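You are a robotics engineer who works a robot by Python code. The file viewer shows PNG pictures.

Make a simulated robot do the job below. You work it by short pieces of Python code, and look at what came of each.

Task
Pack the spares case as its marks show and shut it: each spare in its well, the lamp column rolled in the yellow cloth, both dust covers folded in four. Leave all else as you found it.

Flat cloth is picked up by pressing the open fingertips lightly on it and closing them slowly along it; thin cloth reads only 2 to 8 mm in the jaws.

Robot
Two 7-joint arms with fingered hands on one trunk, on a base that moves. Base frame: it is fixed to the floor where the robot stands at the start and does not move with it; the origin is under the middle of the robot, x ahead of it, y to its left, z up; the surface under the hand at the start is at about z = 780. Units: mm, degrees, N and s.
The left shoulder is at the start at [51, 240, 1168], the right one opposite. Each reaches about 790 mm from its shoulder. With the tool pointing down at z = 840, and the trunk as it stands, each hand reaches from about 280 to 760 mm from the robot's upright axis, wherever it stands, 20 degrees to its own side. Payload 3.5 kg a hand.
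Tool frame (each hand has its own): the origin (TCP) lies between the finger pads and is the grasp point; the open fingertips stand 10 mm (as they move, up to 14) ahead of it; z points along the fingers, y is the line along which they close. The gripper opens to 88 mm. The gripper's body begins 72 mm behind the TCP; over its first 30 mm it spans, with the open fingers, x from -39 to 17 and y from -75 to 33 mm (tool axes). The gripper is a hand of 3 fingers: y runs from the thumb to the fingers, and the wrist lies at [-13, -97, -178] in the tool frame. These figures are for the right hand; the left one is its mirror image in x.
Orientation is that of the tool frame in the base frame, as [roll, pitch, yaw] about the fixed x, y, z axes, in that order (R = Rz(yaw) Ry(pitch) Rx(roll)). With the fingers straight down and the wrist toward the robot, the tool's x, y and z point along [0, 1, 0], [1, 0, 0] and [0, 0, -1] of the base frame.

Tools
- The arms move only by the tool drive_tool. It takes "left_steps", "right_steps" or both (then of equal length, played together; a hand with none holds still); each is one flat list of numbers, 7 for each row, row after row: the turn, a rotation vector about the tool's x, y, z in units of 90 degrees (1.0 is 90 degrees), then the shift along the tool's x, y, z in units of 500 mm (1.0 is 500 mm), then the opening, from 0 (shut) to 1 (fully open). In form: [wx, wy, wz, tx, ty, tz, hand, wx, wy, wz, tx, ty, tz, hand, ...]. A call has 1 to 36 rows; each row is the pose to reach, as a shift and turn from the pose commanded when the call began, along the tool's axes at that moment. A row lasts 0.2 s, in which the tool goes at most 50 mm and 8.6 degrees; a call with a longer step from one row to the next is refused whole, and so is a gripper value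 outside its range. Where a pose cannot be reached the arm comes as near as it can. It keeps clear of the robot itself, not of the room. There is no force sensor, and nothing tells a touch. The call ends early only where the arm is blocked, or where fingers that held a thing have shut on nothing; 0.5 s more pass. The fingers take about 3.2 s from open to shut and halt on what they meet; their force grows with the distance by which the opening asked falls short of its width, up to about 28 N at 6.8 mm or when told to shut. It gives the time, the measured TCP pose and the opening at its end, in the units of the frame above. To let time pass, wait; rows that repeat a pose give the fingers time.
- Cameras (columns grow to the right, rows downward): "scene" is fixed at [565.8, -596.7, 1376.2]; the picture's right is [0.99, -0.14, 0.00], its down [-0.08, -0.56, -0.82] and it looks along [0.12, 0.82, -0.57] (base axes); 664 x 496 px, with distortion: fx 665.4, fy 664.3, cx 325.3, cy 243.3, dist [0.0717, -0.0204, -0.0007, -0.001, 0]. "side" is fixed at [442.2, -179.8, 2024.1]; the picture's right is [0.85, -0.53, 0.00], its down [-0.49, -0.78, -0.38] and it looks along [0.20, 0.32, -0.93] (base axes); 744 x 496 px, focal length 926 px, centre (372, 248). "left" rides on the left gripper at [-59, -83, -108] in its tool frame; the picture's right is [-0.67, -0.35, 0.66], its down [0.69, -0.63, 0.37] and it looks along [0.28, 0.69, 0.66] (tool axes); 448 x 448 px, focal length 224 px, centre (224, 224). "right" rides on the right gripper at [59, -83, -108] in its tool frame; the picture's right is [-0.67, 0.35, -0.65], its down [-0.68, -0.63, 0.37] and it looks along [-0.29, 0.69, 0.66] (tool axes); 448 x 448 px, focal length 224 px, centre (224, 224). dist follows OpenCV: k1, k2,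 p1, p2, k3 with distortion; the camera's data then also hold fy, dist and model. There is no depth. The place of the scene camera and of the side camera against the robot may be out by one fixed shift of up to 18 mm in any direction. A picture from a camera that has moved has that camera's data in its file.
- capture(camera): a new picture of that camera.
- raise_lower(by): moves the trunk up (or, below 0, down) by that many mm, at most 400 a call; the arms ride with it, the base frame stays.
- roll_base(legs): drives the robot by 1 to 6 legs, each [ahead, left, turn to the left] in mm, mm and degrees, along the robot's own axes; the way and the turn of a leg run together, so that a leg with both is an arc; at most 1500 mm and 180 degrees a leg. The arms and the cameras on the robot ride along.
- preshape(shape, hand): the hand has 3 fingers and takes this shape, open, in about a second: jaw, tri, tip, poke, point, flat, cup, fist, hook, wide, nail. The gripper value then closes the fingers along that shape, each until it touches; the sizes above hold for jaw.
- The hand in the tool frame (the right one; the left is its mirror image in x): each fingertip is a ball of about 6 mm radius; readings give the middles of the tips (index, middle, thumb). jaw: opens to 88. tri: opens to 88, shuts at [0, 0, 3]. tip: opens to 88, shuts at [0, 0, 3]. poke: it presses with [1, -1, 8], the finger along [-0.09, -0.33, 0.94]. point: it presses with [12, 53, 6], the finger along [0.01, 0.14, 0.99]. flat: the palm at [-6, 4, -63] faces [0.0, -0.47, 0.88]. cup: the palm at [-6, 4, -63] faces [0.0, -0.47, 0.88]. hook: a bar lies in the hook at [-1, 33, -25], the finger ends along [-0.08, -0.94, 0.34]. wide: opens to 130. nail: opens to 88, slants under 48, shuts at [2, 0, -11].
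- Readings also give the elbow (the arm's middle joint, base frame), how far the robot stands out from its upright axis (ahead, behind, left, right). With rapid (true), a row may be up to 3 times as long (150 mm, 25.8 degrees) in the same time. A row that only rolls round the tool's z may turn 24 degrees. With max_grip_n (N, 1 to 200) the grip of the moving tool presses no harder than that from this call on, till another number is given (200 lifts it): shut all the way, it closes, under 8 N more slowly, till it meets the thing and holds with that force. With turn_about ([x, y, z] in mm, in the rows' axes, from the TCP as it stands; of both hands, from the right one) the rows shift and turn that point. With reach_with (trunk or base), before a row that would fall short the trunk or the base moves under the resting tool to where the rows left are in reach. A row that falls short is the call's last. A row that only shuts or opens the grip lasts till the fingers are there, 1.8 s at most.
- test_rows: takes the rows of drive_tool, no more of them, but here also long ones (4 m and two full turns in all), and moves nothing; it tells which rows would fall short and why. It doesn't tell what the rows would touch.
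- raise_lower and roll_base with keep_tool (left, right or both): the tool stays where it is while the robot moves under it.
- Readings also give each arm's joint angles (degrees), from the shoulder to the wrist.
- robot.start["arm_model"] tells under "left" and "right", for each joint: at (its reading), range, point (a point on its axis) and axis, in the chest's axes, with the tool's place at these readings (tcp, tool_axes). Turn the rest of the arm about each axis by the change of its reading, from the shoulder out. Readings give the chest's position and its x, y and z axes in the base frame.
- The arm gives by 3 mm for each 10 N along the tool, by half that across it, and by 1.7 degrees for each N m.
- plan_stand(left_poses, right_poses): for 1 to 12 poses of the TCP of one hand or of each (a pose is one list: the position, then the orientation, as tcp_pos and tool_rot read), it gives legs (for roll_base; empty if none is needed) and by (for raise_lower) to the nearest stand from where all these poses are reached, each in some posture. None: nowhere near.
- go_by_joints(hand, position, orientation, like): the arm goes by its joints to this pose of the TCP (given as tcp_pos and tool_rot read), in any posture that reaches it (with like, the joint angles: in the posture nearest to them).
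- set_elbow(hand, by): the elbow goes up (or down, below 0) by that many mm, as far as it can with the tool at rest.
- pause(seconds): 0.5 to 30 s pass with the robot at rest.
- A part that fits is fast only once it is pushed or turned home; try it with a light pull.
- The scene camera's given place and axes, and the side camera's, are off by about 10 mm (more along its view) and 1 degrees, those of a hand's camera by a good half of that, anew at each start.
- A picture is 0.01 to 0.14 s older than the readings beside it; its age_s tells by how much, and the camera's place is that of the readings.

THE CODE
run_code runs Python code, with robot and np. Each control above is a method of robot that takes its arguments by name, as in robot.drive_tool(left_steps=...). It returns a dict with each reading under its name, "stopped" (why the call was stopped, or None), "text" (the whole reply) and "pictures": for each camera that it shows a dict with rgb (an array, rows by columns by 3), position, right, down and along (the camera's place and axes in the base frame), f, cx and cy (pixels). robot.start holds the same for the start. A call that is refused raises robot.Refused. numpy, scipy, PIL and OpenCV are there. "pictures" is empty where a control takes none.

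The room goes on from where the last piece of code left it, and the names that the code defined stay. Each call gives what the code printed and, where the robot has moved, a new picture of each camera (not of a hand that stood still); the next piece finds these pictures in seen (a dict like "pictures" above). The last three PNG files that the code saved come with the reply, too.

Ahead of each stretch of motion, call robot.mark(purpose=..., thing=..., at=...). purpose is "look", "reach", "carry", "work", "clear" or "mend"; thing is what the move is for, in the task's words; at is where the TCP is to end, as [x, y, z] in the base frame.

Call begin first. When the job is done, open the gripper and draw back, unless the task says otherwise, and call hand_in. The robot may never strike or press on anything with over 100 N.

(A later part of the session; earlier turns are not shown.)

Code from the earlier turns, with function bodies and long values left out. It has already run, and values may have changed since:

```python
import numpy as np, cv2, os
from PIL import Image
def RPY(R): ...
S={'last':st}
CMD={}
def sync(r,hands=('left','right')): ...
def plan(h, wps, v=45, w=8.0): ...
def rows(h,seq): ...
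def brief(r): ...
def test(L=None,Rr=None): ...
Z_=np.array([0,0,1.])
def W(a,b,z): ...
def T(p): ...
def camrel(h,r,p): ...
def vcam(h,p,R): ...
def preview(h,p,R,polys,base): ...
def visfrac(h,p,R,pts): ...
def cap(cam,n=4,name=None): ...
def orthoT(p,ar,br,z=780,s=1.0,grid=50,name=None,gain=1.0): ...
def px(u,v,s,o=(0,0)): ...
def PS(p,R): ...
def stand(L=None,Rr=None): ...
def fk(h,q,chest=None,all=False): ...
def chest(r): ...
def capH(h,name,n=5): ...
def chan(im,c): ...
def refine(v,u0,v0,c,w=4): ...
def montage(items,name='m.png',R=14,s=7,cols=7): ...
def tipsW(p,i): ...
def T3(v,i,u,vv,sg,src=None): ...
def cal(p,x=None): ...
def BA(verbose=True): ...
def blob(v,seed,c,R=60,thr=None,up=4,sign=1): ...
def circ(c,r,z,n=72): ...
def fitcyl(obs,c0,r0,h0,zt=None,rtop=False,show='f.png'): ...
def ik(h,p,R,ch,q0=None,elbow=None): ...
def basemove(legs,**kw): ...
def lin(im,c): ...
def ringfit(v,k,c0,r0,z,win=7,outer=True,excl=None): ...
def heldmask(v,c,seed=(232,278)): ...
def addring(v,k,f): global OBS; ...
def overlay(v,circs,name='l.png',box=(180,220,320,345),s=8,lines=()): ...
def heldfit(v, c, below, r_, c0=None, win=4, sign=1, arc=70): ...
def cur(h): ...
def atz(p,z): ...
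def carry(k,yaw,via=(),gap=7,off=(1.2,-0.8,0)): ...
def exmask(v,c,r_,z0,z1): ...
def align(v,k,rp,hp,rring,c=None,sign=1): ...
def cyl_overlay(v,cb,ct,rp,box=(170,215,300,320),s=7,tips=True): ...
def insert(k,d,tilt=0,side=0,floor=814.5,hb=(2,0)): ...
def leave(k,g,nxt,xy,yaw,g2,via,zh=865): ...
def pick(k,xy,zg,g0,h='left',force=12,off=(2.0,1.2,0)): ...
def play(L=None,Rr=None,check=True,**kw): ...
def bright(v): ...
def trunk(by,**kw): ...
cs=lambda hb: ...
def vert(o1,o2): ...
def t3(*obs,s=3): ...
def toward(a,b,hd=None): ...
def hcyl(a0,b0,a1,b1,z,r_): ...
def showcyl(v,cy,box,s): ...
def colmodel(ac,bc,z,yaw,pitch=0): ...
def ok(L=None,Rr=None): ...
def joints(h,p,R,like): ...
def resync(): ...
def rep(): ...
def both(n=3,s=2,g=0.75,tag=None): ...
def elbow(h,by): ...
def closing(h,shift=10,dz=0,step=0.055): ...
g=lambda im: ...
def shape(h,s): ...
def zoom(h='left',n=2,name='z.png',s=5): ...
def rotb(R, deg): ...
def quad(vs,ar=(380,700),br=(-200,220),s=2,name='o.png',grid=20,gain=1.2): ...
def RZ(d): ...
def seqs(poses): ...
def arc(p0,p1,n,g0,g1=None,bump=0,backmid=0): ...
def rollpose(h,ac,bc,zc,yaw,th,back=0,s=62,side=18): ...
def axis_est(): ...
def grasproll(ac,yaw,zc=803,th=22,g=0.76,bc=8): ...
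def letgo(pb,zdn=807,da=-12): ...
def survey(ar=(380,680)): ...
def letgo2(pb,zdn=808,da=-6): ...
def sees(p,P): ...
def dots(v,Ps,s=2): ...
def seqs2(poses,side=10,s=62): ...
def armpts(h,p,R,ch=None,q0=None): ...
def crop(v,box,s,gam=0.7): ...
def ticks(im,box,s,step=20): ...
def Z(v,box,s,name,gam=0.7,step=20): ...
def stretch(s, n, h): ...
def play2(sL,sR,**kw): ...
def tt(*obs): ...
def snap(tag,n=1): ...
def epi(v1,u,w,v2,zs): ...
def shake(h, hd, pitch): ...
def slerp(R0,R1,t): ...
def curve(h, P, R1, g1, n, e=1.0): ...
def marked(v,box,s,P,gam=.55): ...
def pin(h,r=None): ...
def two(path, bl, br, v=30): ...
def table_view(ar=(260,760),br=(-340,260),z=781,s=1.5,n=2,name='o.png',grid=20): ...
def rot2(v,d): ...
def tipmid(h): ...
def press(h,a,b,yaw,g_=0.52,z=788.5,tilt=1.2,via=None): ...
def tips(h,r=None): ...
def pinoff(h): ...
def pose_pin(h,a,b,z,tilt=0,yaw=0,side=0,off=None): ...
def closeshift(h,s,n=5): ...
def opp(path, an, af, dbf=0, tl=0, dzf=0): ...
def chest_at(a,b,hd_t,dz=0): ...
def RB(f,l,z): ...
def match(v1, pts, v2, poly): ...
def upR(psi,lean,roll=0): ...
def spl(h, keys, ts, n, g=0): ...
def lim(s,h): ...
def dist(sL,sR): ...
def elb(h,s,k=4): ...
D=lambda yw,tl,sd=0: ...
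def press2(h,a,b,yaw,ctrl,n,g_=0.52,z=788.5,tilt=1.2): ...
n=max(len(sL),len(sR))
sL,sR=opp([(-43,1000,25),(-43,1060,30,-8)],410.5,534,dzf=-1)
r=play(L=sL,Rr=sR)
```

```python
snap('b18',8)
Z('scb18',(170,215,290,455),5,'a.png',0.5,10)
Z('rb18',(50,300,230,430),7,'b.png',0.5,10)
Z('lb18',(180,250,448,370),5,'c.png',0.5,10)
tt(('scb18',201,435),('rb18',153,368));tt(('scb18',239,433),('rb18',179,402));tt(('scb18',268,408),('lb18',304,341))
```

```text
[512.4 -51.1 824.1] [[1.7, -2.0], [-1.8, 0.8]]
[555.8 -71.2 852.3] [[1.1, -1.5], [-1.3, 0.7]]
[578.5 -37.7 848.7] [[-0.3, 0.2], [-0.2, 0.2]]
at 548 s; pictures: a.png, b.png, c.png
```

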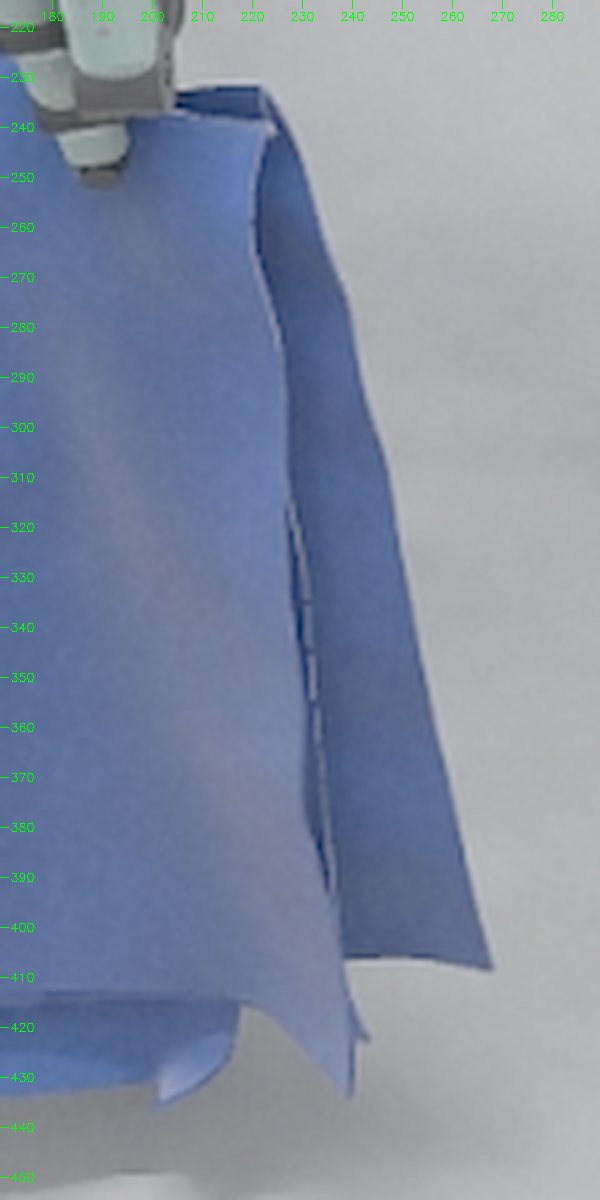

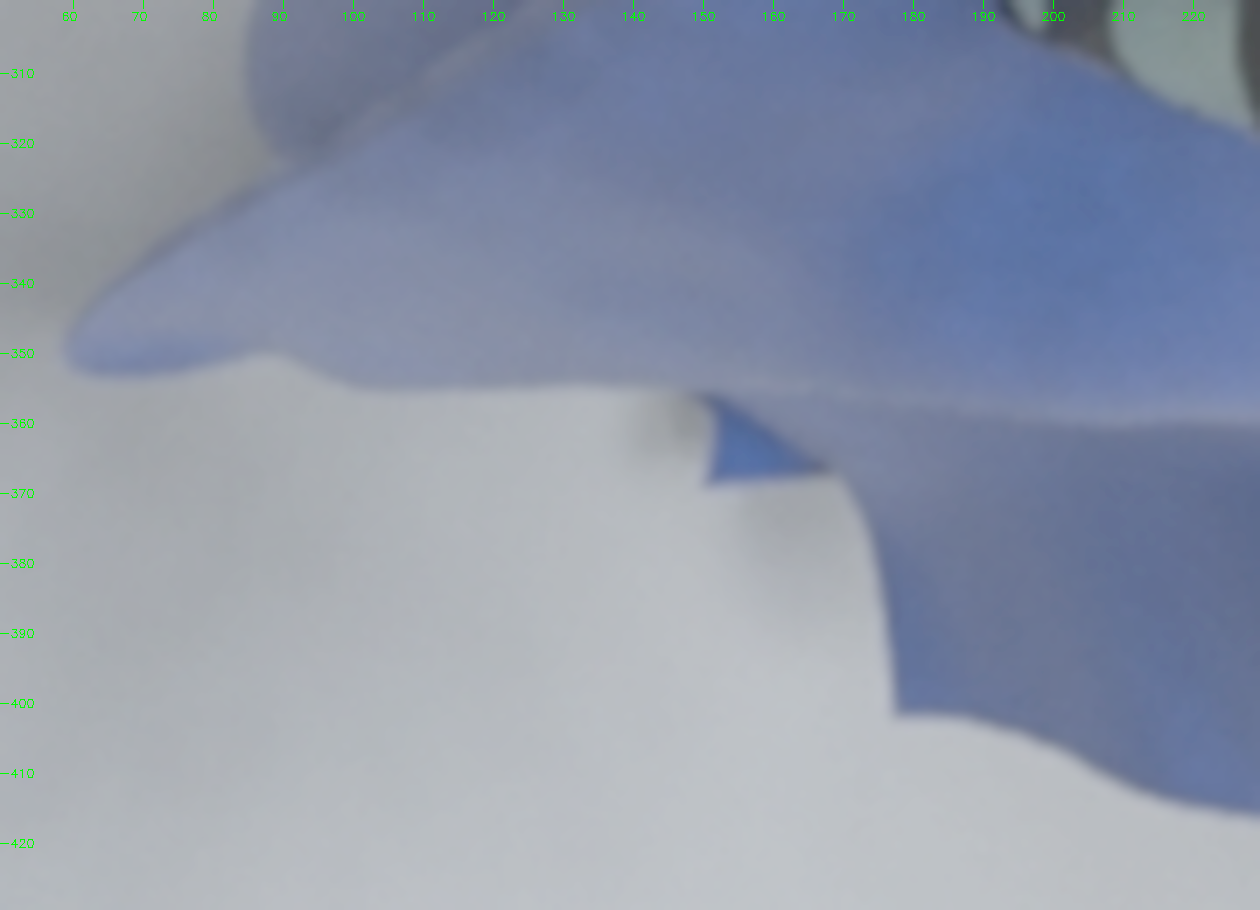

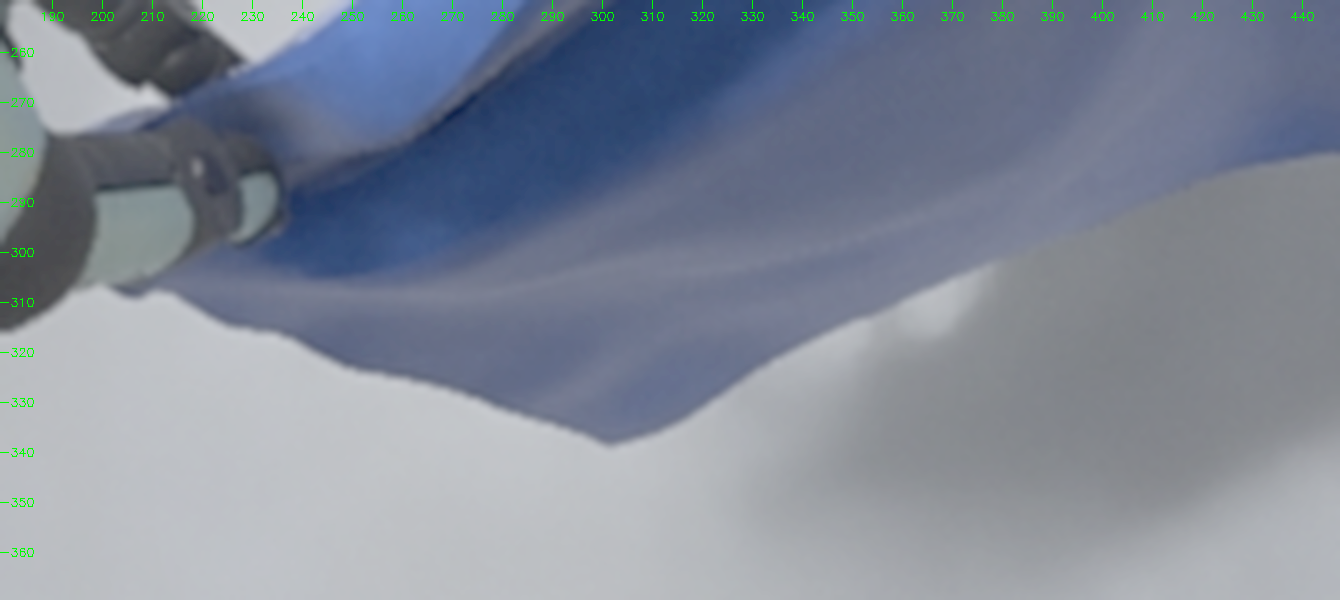

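```python
path=[(60,1058,30),(140,1040,28),(128,1012,12),(90,996,14),(45,958,18),(-10,895,20,0,-4),(-58,832,18,0,-6),(-78,802,12,0,-6)]
sL,sR=opp(path,402,525.5,dzf=-2)
print(len(sL),lim(sL,'left'),lim(sR,'right'),ok(sL,sR));elb('right',sR,5);elb('left',sL,6)
```

```text
31 (np.float64(27.3), np.float64(0.8)) (np.float64(27.3), np.float64(0.8)) True
right 4 [ 85.  15. -54.  90. 104. -84.  22.] 0.0 [ 374. -278. 1142.] [ 415.   -8. 1230.]
right 9 [ 84.   7. -56.  81.  98. -80.  17.] 0.0 [ 363. -241. 1123.] [ 415.   34. 1190.]
right 14 [ 75.  16. -57.  93.  96. -79.  17.] 0.0 [ 363. -302. 1091.] [ 415.  -27. 1155.]
right 19 [ 67.  23. -59.  99.  92. -78.  13.] 0.0 [ 347. -350. 1058.] [ 415.  -75. 1102.]
right 24 [ 58.  28. -61. 101.  89. -75.   6.] 0.0 [ 322. -388. 1028.] [ 415. -116. 1043.]
right 29 [ 52.  31. -62.  99.  86. -72.  -2.] 0.0 [ 300. -411. 1008.] [ 415. -148.  997.]
right 30 [ 51.  32. -62.  99.  85. -71.  -3.] 0.0 [ 296. -414. 1004.] [ 415. -153.  989.]
left 5 [ 77.  63. -58.  86. 144. -87. -29.] 0.0 [ 297.  360. 1189.] [ 538.  206. 1221.]
left 11 [ 73.  60. -58.  86. 139. -82. -32.] 0.0 [ 300.  356. 1166.] [ 538.  196. 1177.]
left 17 [ 71.  50. -61.  85. 129. -73. -31.] 0.0 [ 322.  318. 1131.] [ 538.  130. 1119.]
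left 23 [ 65.  38. -63.  76. 121. -64. -37.] 0.0 [ 329.  272. 1077.] [ 538.   78. 1037.]
left 29 [ 62.  27. -63.  64. 118. -59. -45.] 0.0 [ 329.  223. 1042.] [538.  38. 974.]
left 30 [ 62.  25. -64.  62. 117. -59. -46.] 0.0 [ 328.  216. 1038.] [538.  33. 967.]
at 548 s; pictures: scene, side
```

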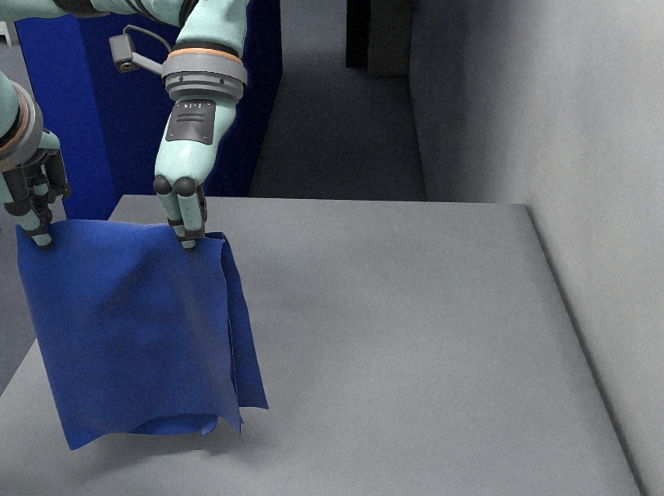

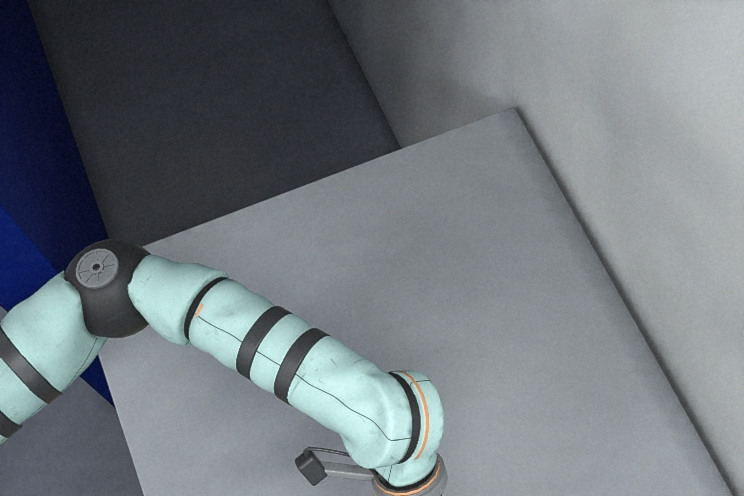

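```python
path=[(80,1058,30),(178,1040,26),(165,1012,12),(128,992,14),(76,952,18),(5,890,22,0,-4),(-65,832,20,0,-6),(-96,803,12,0,-6)]
sL,sR=opp(path,402,525.5,dzf=-2)
print(len(sL),lim(sL,'left'),lim(sR,'right'),ok(sL,sR))
robot.mark(purpose='mend',thing='blue dust cover',at=W(402,-96,803).tolist())
r=play(L=sL,Rr=sR);print(tips('left'),tips('right'),T(np.array(r['right_elbow'])))
table_view((330,630),(-160,200),z=785,n=4,s=2.4,grid=10)
```

```text
34 (np.float64(24.9), np.float64(0.8)) (np.float64(24.9), np.float64(0.8)) True
t=555.5 stop=None
 left: [500.9, -188.4, 802.2] [172.8, -0.1, -9.3] w=0.0 el=[360.0, 148.0, 1041.0] q=[63.4, 23.4, -65.0, 62.0, 116.3, -56.9, -44.6]
 right: [381.8, -155.3, 804.3] [-175.3, 0.0, 170.6] w=0.0 el=[220.0, -477.0, 1018.0] q=[52.3, 36.1, -64.3, 101.5, 86.9, -67.6, -4.4]
 base=[0.1, -79.4, -8.8] chest=[3.3, -80.3, 1180.4] trunk=[-256.0, 198.0]
[[522.7, -101.8, 800.6], [527.9, -89.8, 799.0]] [[400.1, -91.6, 802.6], [406.6, -102.3, 802.7]] [ 295.71 -434.15 1018.  ]
at 555 s; pictures: scene, right, left, side, o.png
```

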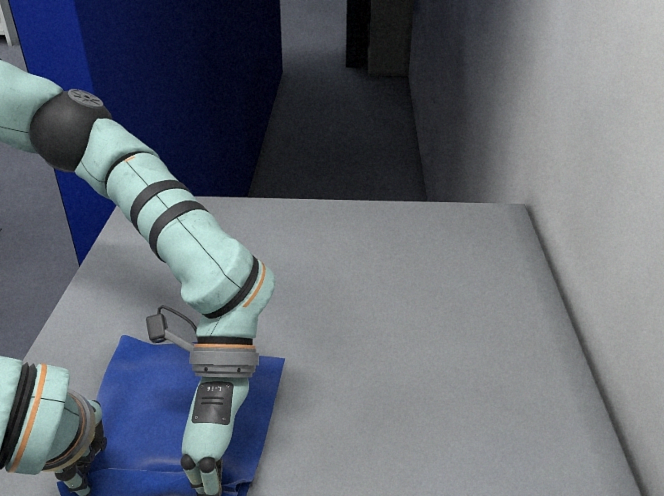

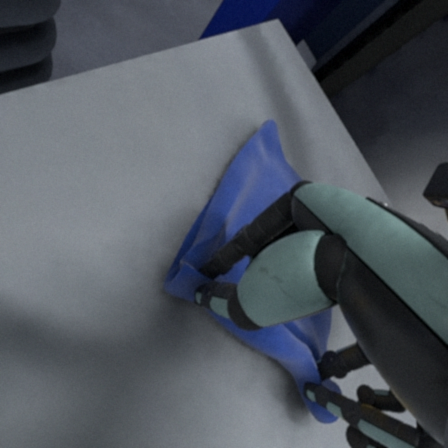

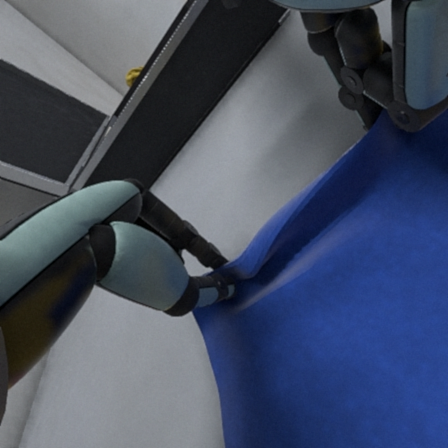

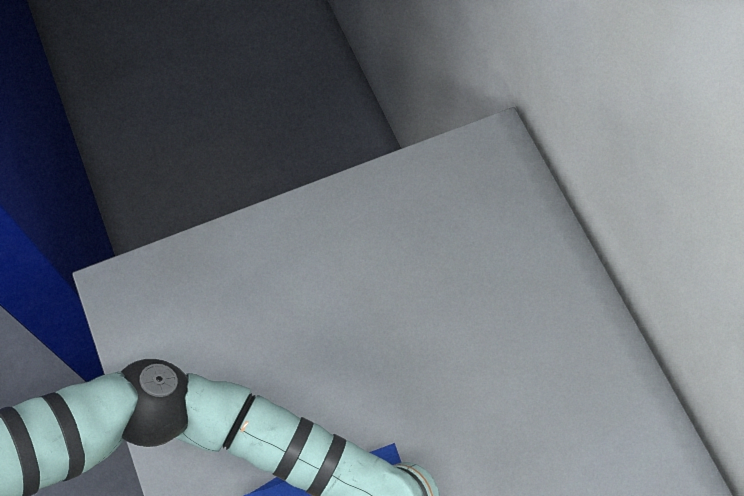

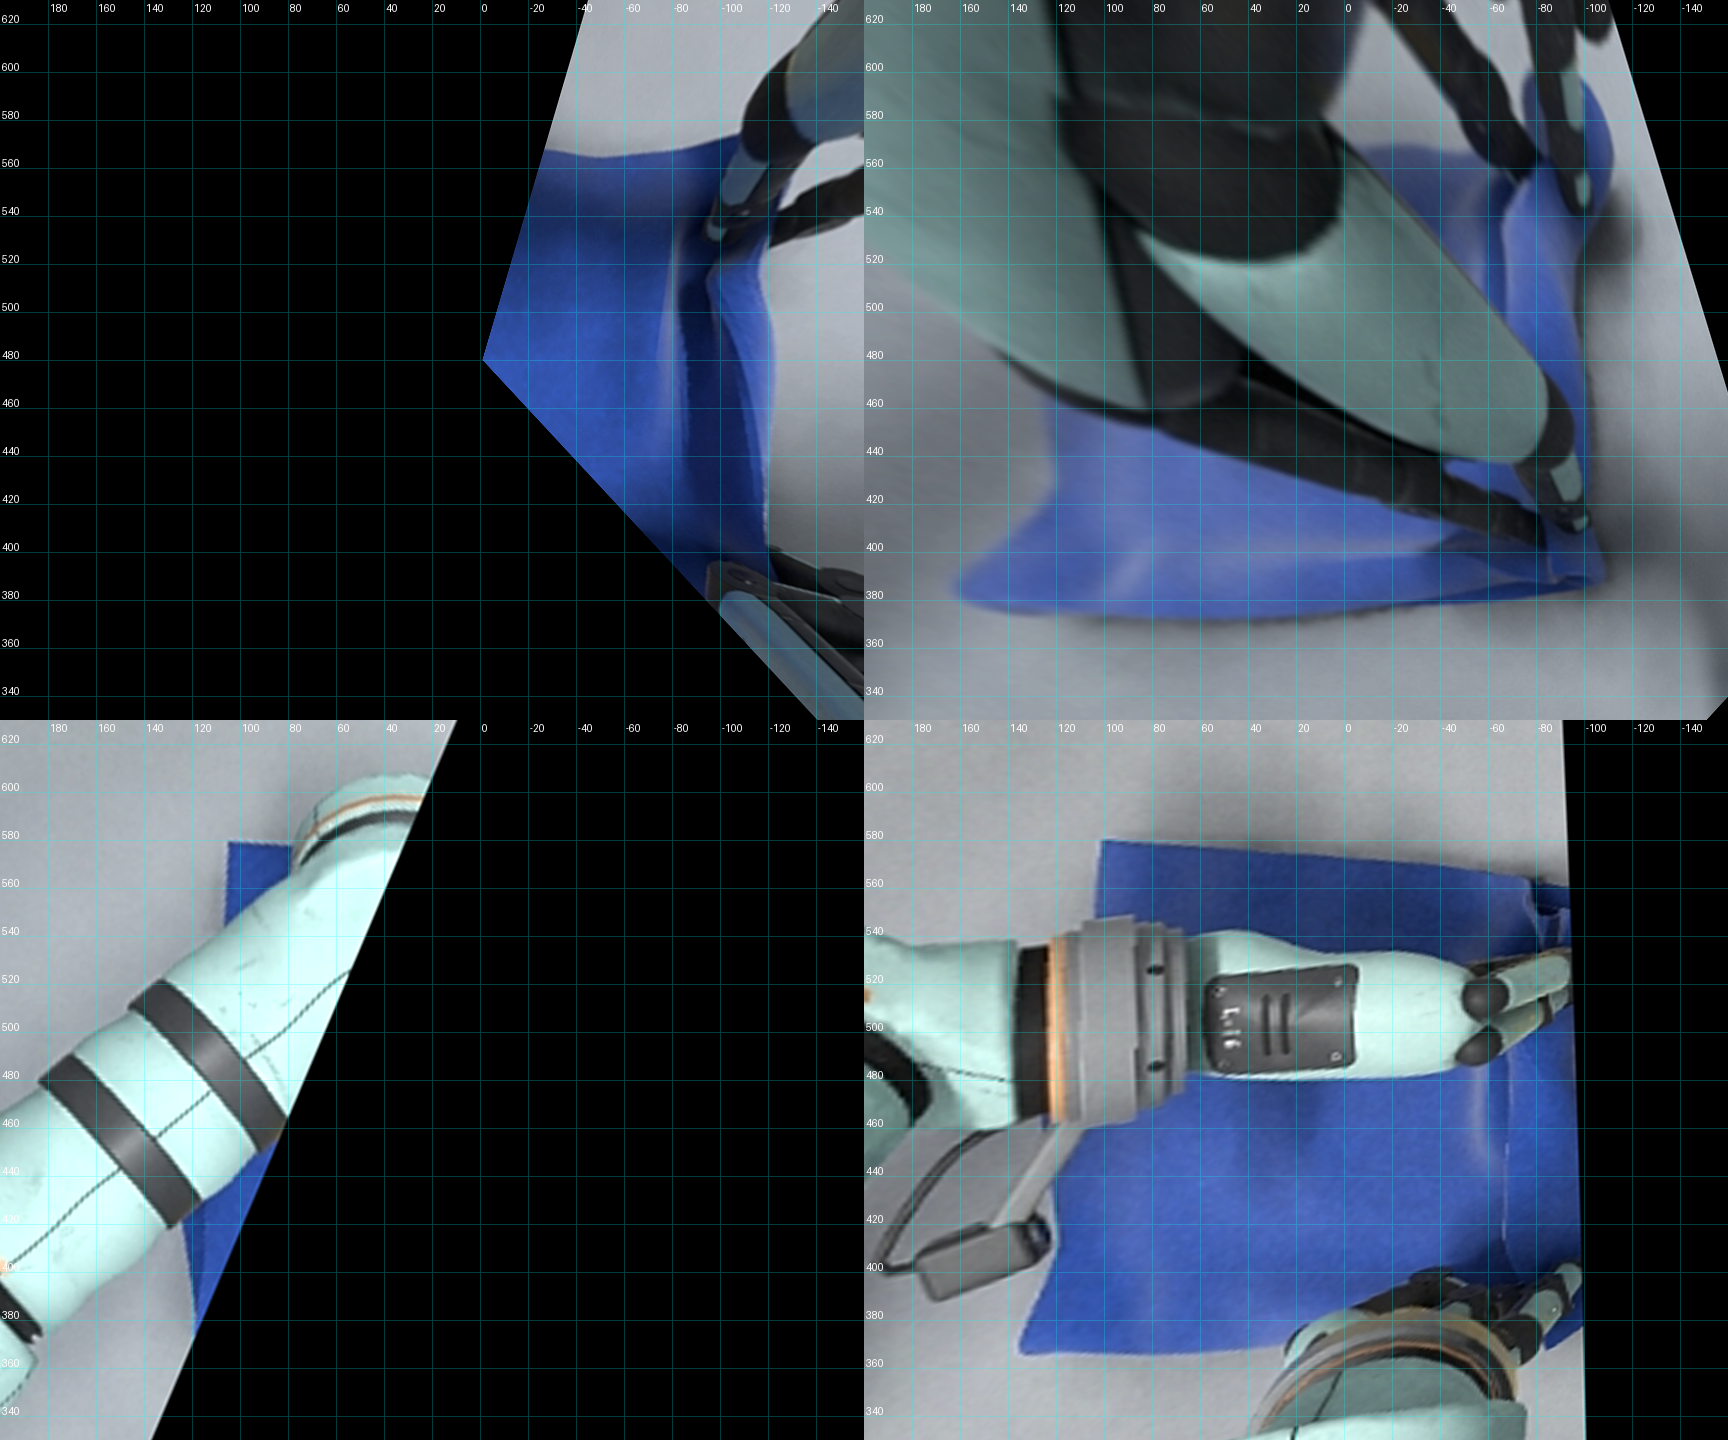

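```python
r=play(L=plan('left',[(None,None,0.4)]))
pl,Rl,_=CMD['left']
sL=plan('left',[(pl+Z_*40,None,None,14)])
svl=list(CMD['left']);CMD['left']=list(sL[-1])
sL+=curve('left',[W(528,-60,875),W(535,110,870),W(535,150,845)],D(-90,1.2),0.3,8)
CMD['left']=svl
print(lim(sL,'left'),ok(L=sL))
r=play(L=sL);print(tips('left'),T(np.array(r['left_elbow'])))
table_view((330,630),(-160,200),z=785,n=4,s=2.4,grid=10)
Z('lT',(150,120,448,420),4,'a.png',0.5,10)
```

```text
t=556.6 stop=None
 left: [501.0, -188.4, 802.1] [172.8, -0.1, -9.4] w=35.6 el=[360.0, 148.0, 1041.0] q=[63.4, 23.4, -65.0, 62.0, 116.3, -56.9, -44.6]
 right: [381.7, -155.1, 804.3] [-175.3, -0.1, 170.6] w=0.0 el=[221.0, -476.0, 1018.0] q=[52.3, 36.1, -64.3, 101.5, 86.9, -67.6, -4.3]
 base=[0.1, -79.4, -8.8] chest=[3.4, -80.3, 1180.4] trunk=[-256.0, 198.0]
(np.float64(39.3), np.float64(0.8)) True
t=559.4 stop=None
 left: [552.1, 61.2, 843.9] [178.5, -0.2, -9.5] w=27.2 el=[335.0, 299.0, 1087.0] q=[57.3, 53.5, -57.8, 71.2, 133.9, -76.0, -55.1]
 right: [381.8, -154.5, 804.4] [-175.2, -0.1, 170.6] w=0.0 el=[221.0, -476.0, 1018.0] q=[52.3, 36.1, -64.3, 101.5, 86.9, -67.6, -4.3]
 base=[0.1, -79.4, -8.8] chest=[3.4, -79.4, 1180.2] trunk=[-256.0, 198.0]
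[[533.0, 131.6, 841.5], [534.4, 170.2, 841.8]] [ 281.06  350.19 1087.  ]
at 559 s; pictures: scene, left, side, o.png, a.png
```

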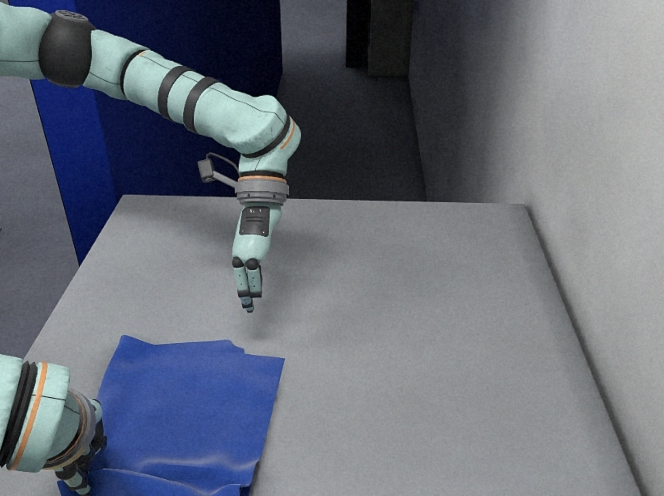

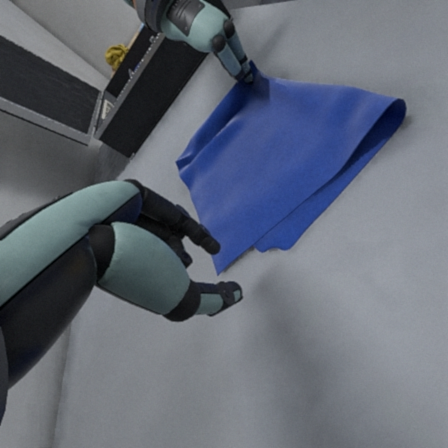

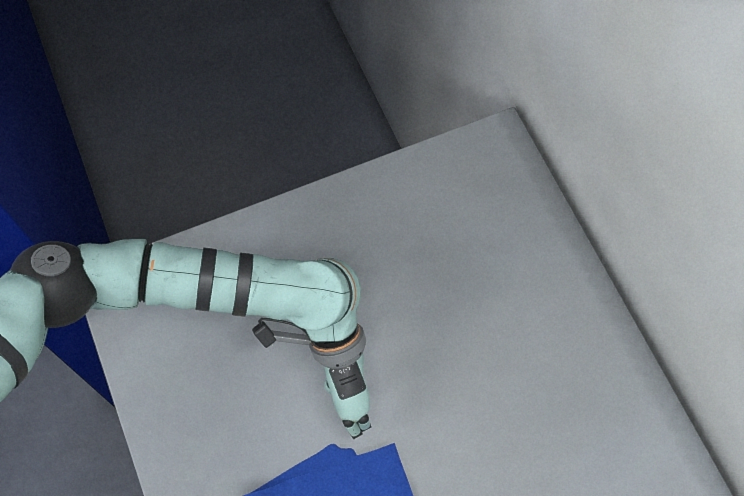

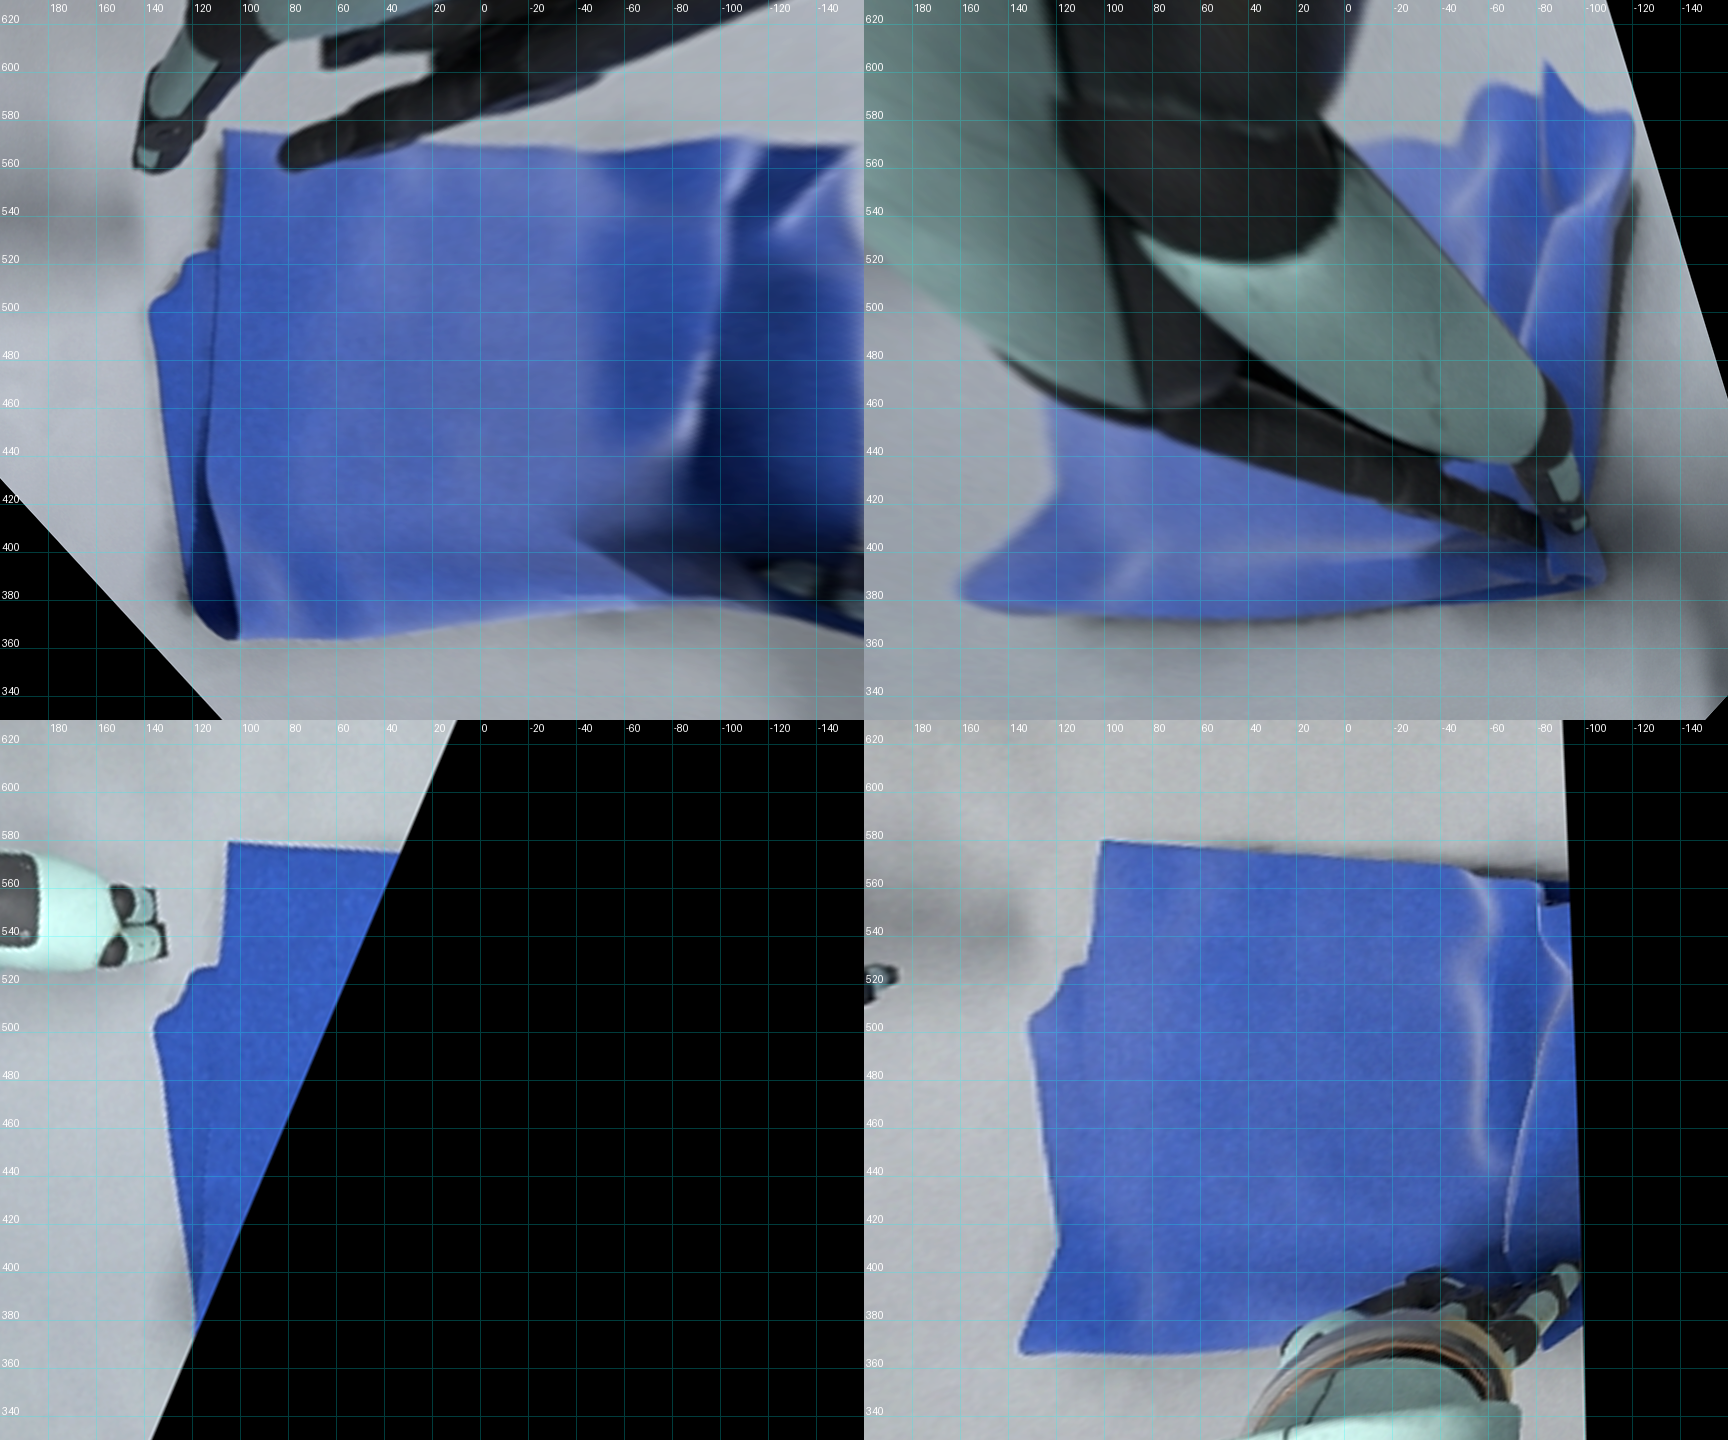

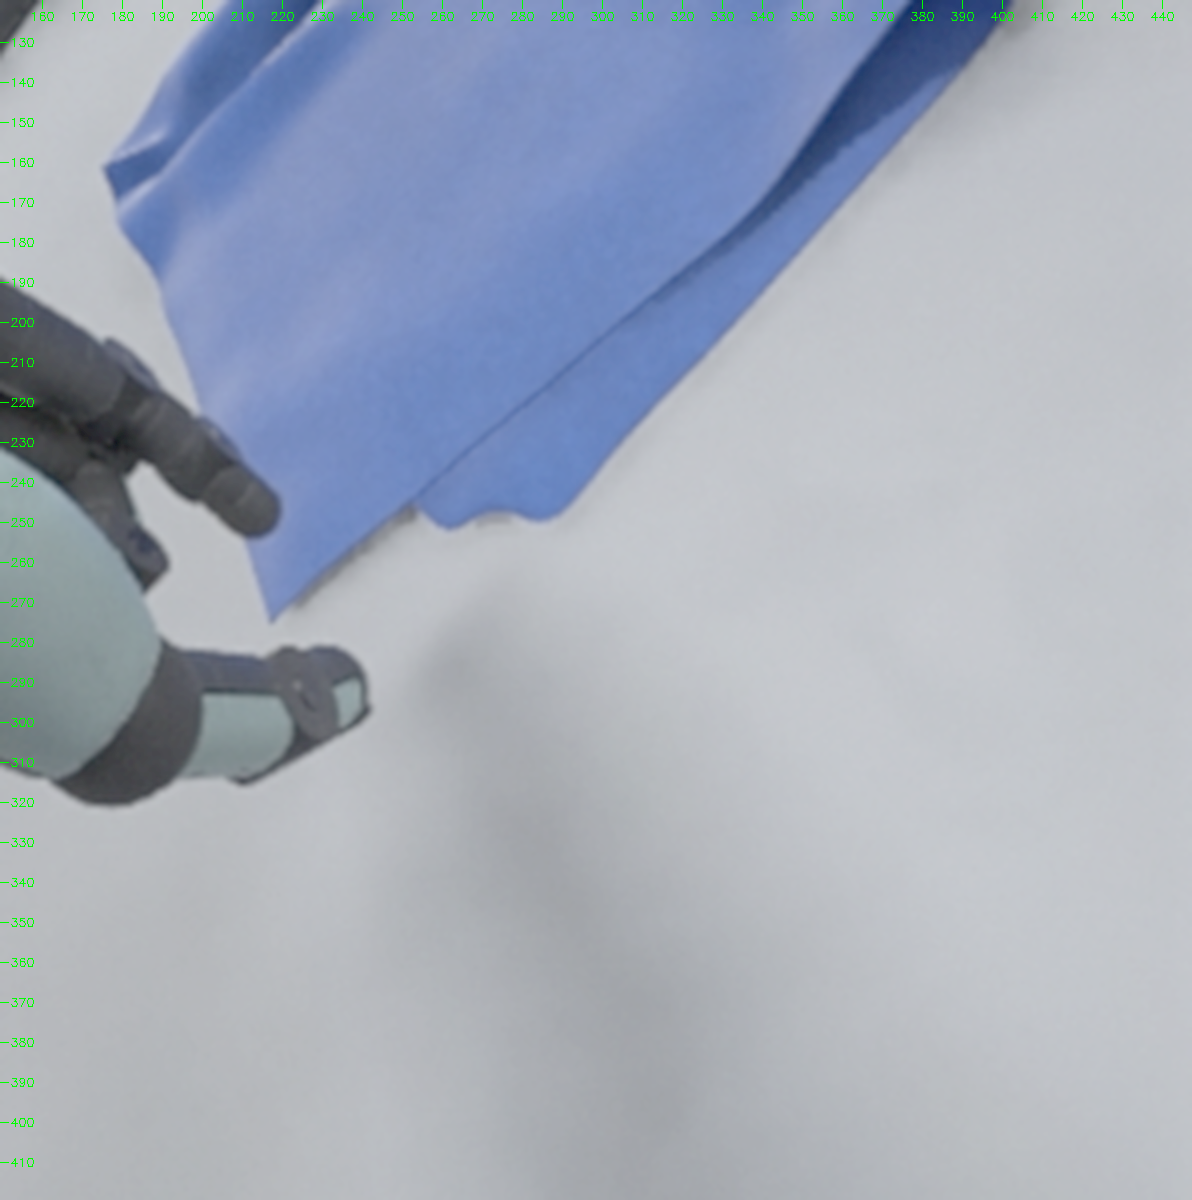

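```python
def idx_pose(h,a,b,z,R,k=0):
    return W(a,b,z)-R@np.array(S['last'][h+'_fingertips'])[k],R
Ri=D(-90,-11)
sL=plan('left',[(*idx_pose('left',571,97,812,Ri),None,16),(*idx_pose('left',571,97,793,Ri),None,12),(*idx_pose('left',571,97,785.5,Ri),None,4)])
print(lim(sL,'left'),ok(L=sL))
robot.mark(purpose='mend',thing='blue dust cover',at=W(537,145,790).tolist())
r=play(L=sL);print(tips('left'))
snap('b19',2)
sL=plan('left',[(*idx_pose('left',566,108,785.5,Ri),None,6),(*idx_pose('left',552,119,785.5,Ri),None,7),(*idx_pose('left',538,127,785.5,Ri),None,7)])
r=play(L=sL);print(tips('left'))
table_view((330,630),(-160,200),z=785,n=3,s=2.4,grid=10)
Image.fromarray(np.hstack([crop('lb19',(150,60,448,360),3,.5),crop('lT',(150,60,448,360),3,.5)])).save('a.png')
```

```text
(np.float64(14.3), np.float64(3.0)) True
t=561.3 stop=None
 left: [583.1, 20.0, 793.7] [-169.4, -0.1, -9.6] w=27.2 el=[366.0, 217.0, 1074.0] q=[64.4, 38.0, -64.8, 53.5, 122.0, -75.7, -52.1]
 right: [381.0, -155.1, 804.6] [-175.3, 0.0, 170.6] w=0.0 el=[221.0, -476.0, 1018.0] q=[52.3, 36.1, -64.3, 101.4, 86.9, -67.6, -4.4]
 base=[0.1, -79.4, -8.8] chest=[2.0, -80.1, 1180.3] trunk=[-256.0, 198.0]
[[572.0, 99.0, 787.3], [571.5, 136.0, 795.7]]
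t=563.3 stop=None
 left: [554.9, 53.2, 793.8] [-169.5, -0.2, -9.4] w=27.7 el=[348.0, 268.0, 1076.0] q=[59.6, 47.2, -64.4, 67.6, 120.0, -72.9, -49.0]
 right: [381.6, -154.8, 804.4] [-175.3, 0.0, 170.6] w=0.0 el=[221.0, -476.0, 1018.0] q=[52.3, 36.1, -64.3, 101.4, 87.0, -67.6, -4.4]
 base=[0.1, -79.4, -8.8] chest=[2.7, -79.9, 1180.2] trunk=[-256.0, 198.0]
[[539.1, 126.1, 787.6], [538.2, 164.1, 795.8]]
at 563 s; pictures: scene, left, side, o.png, a.png
```

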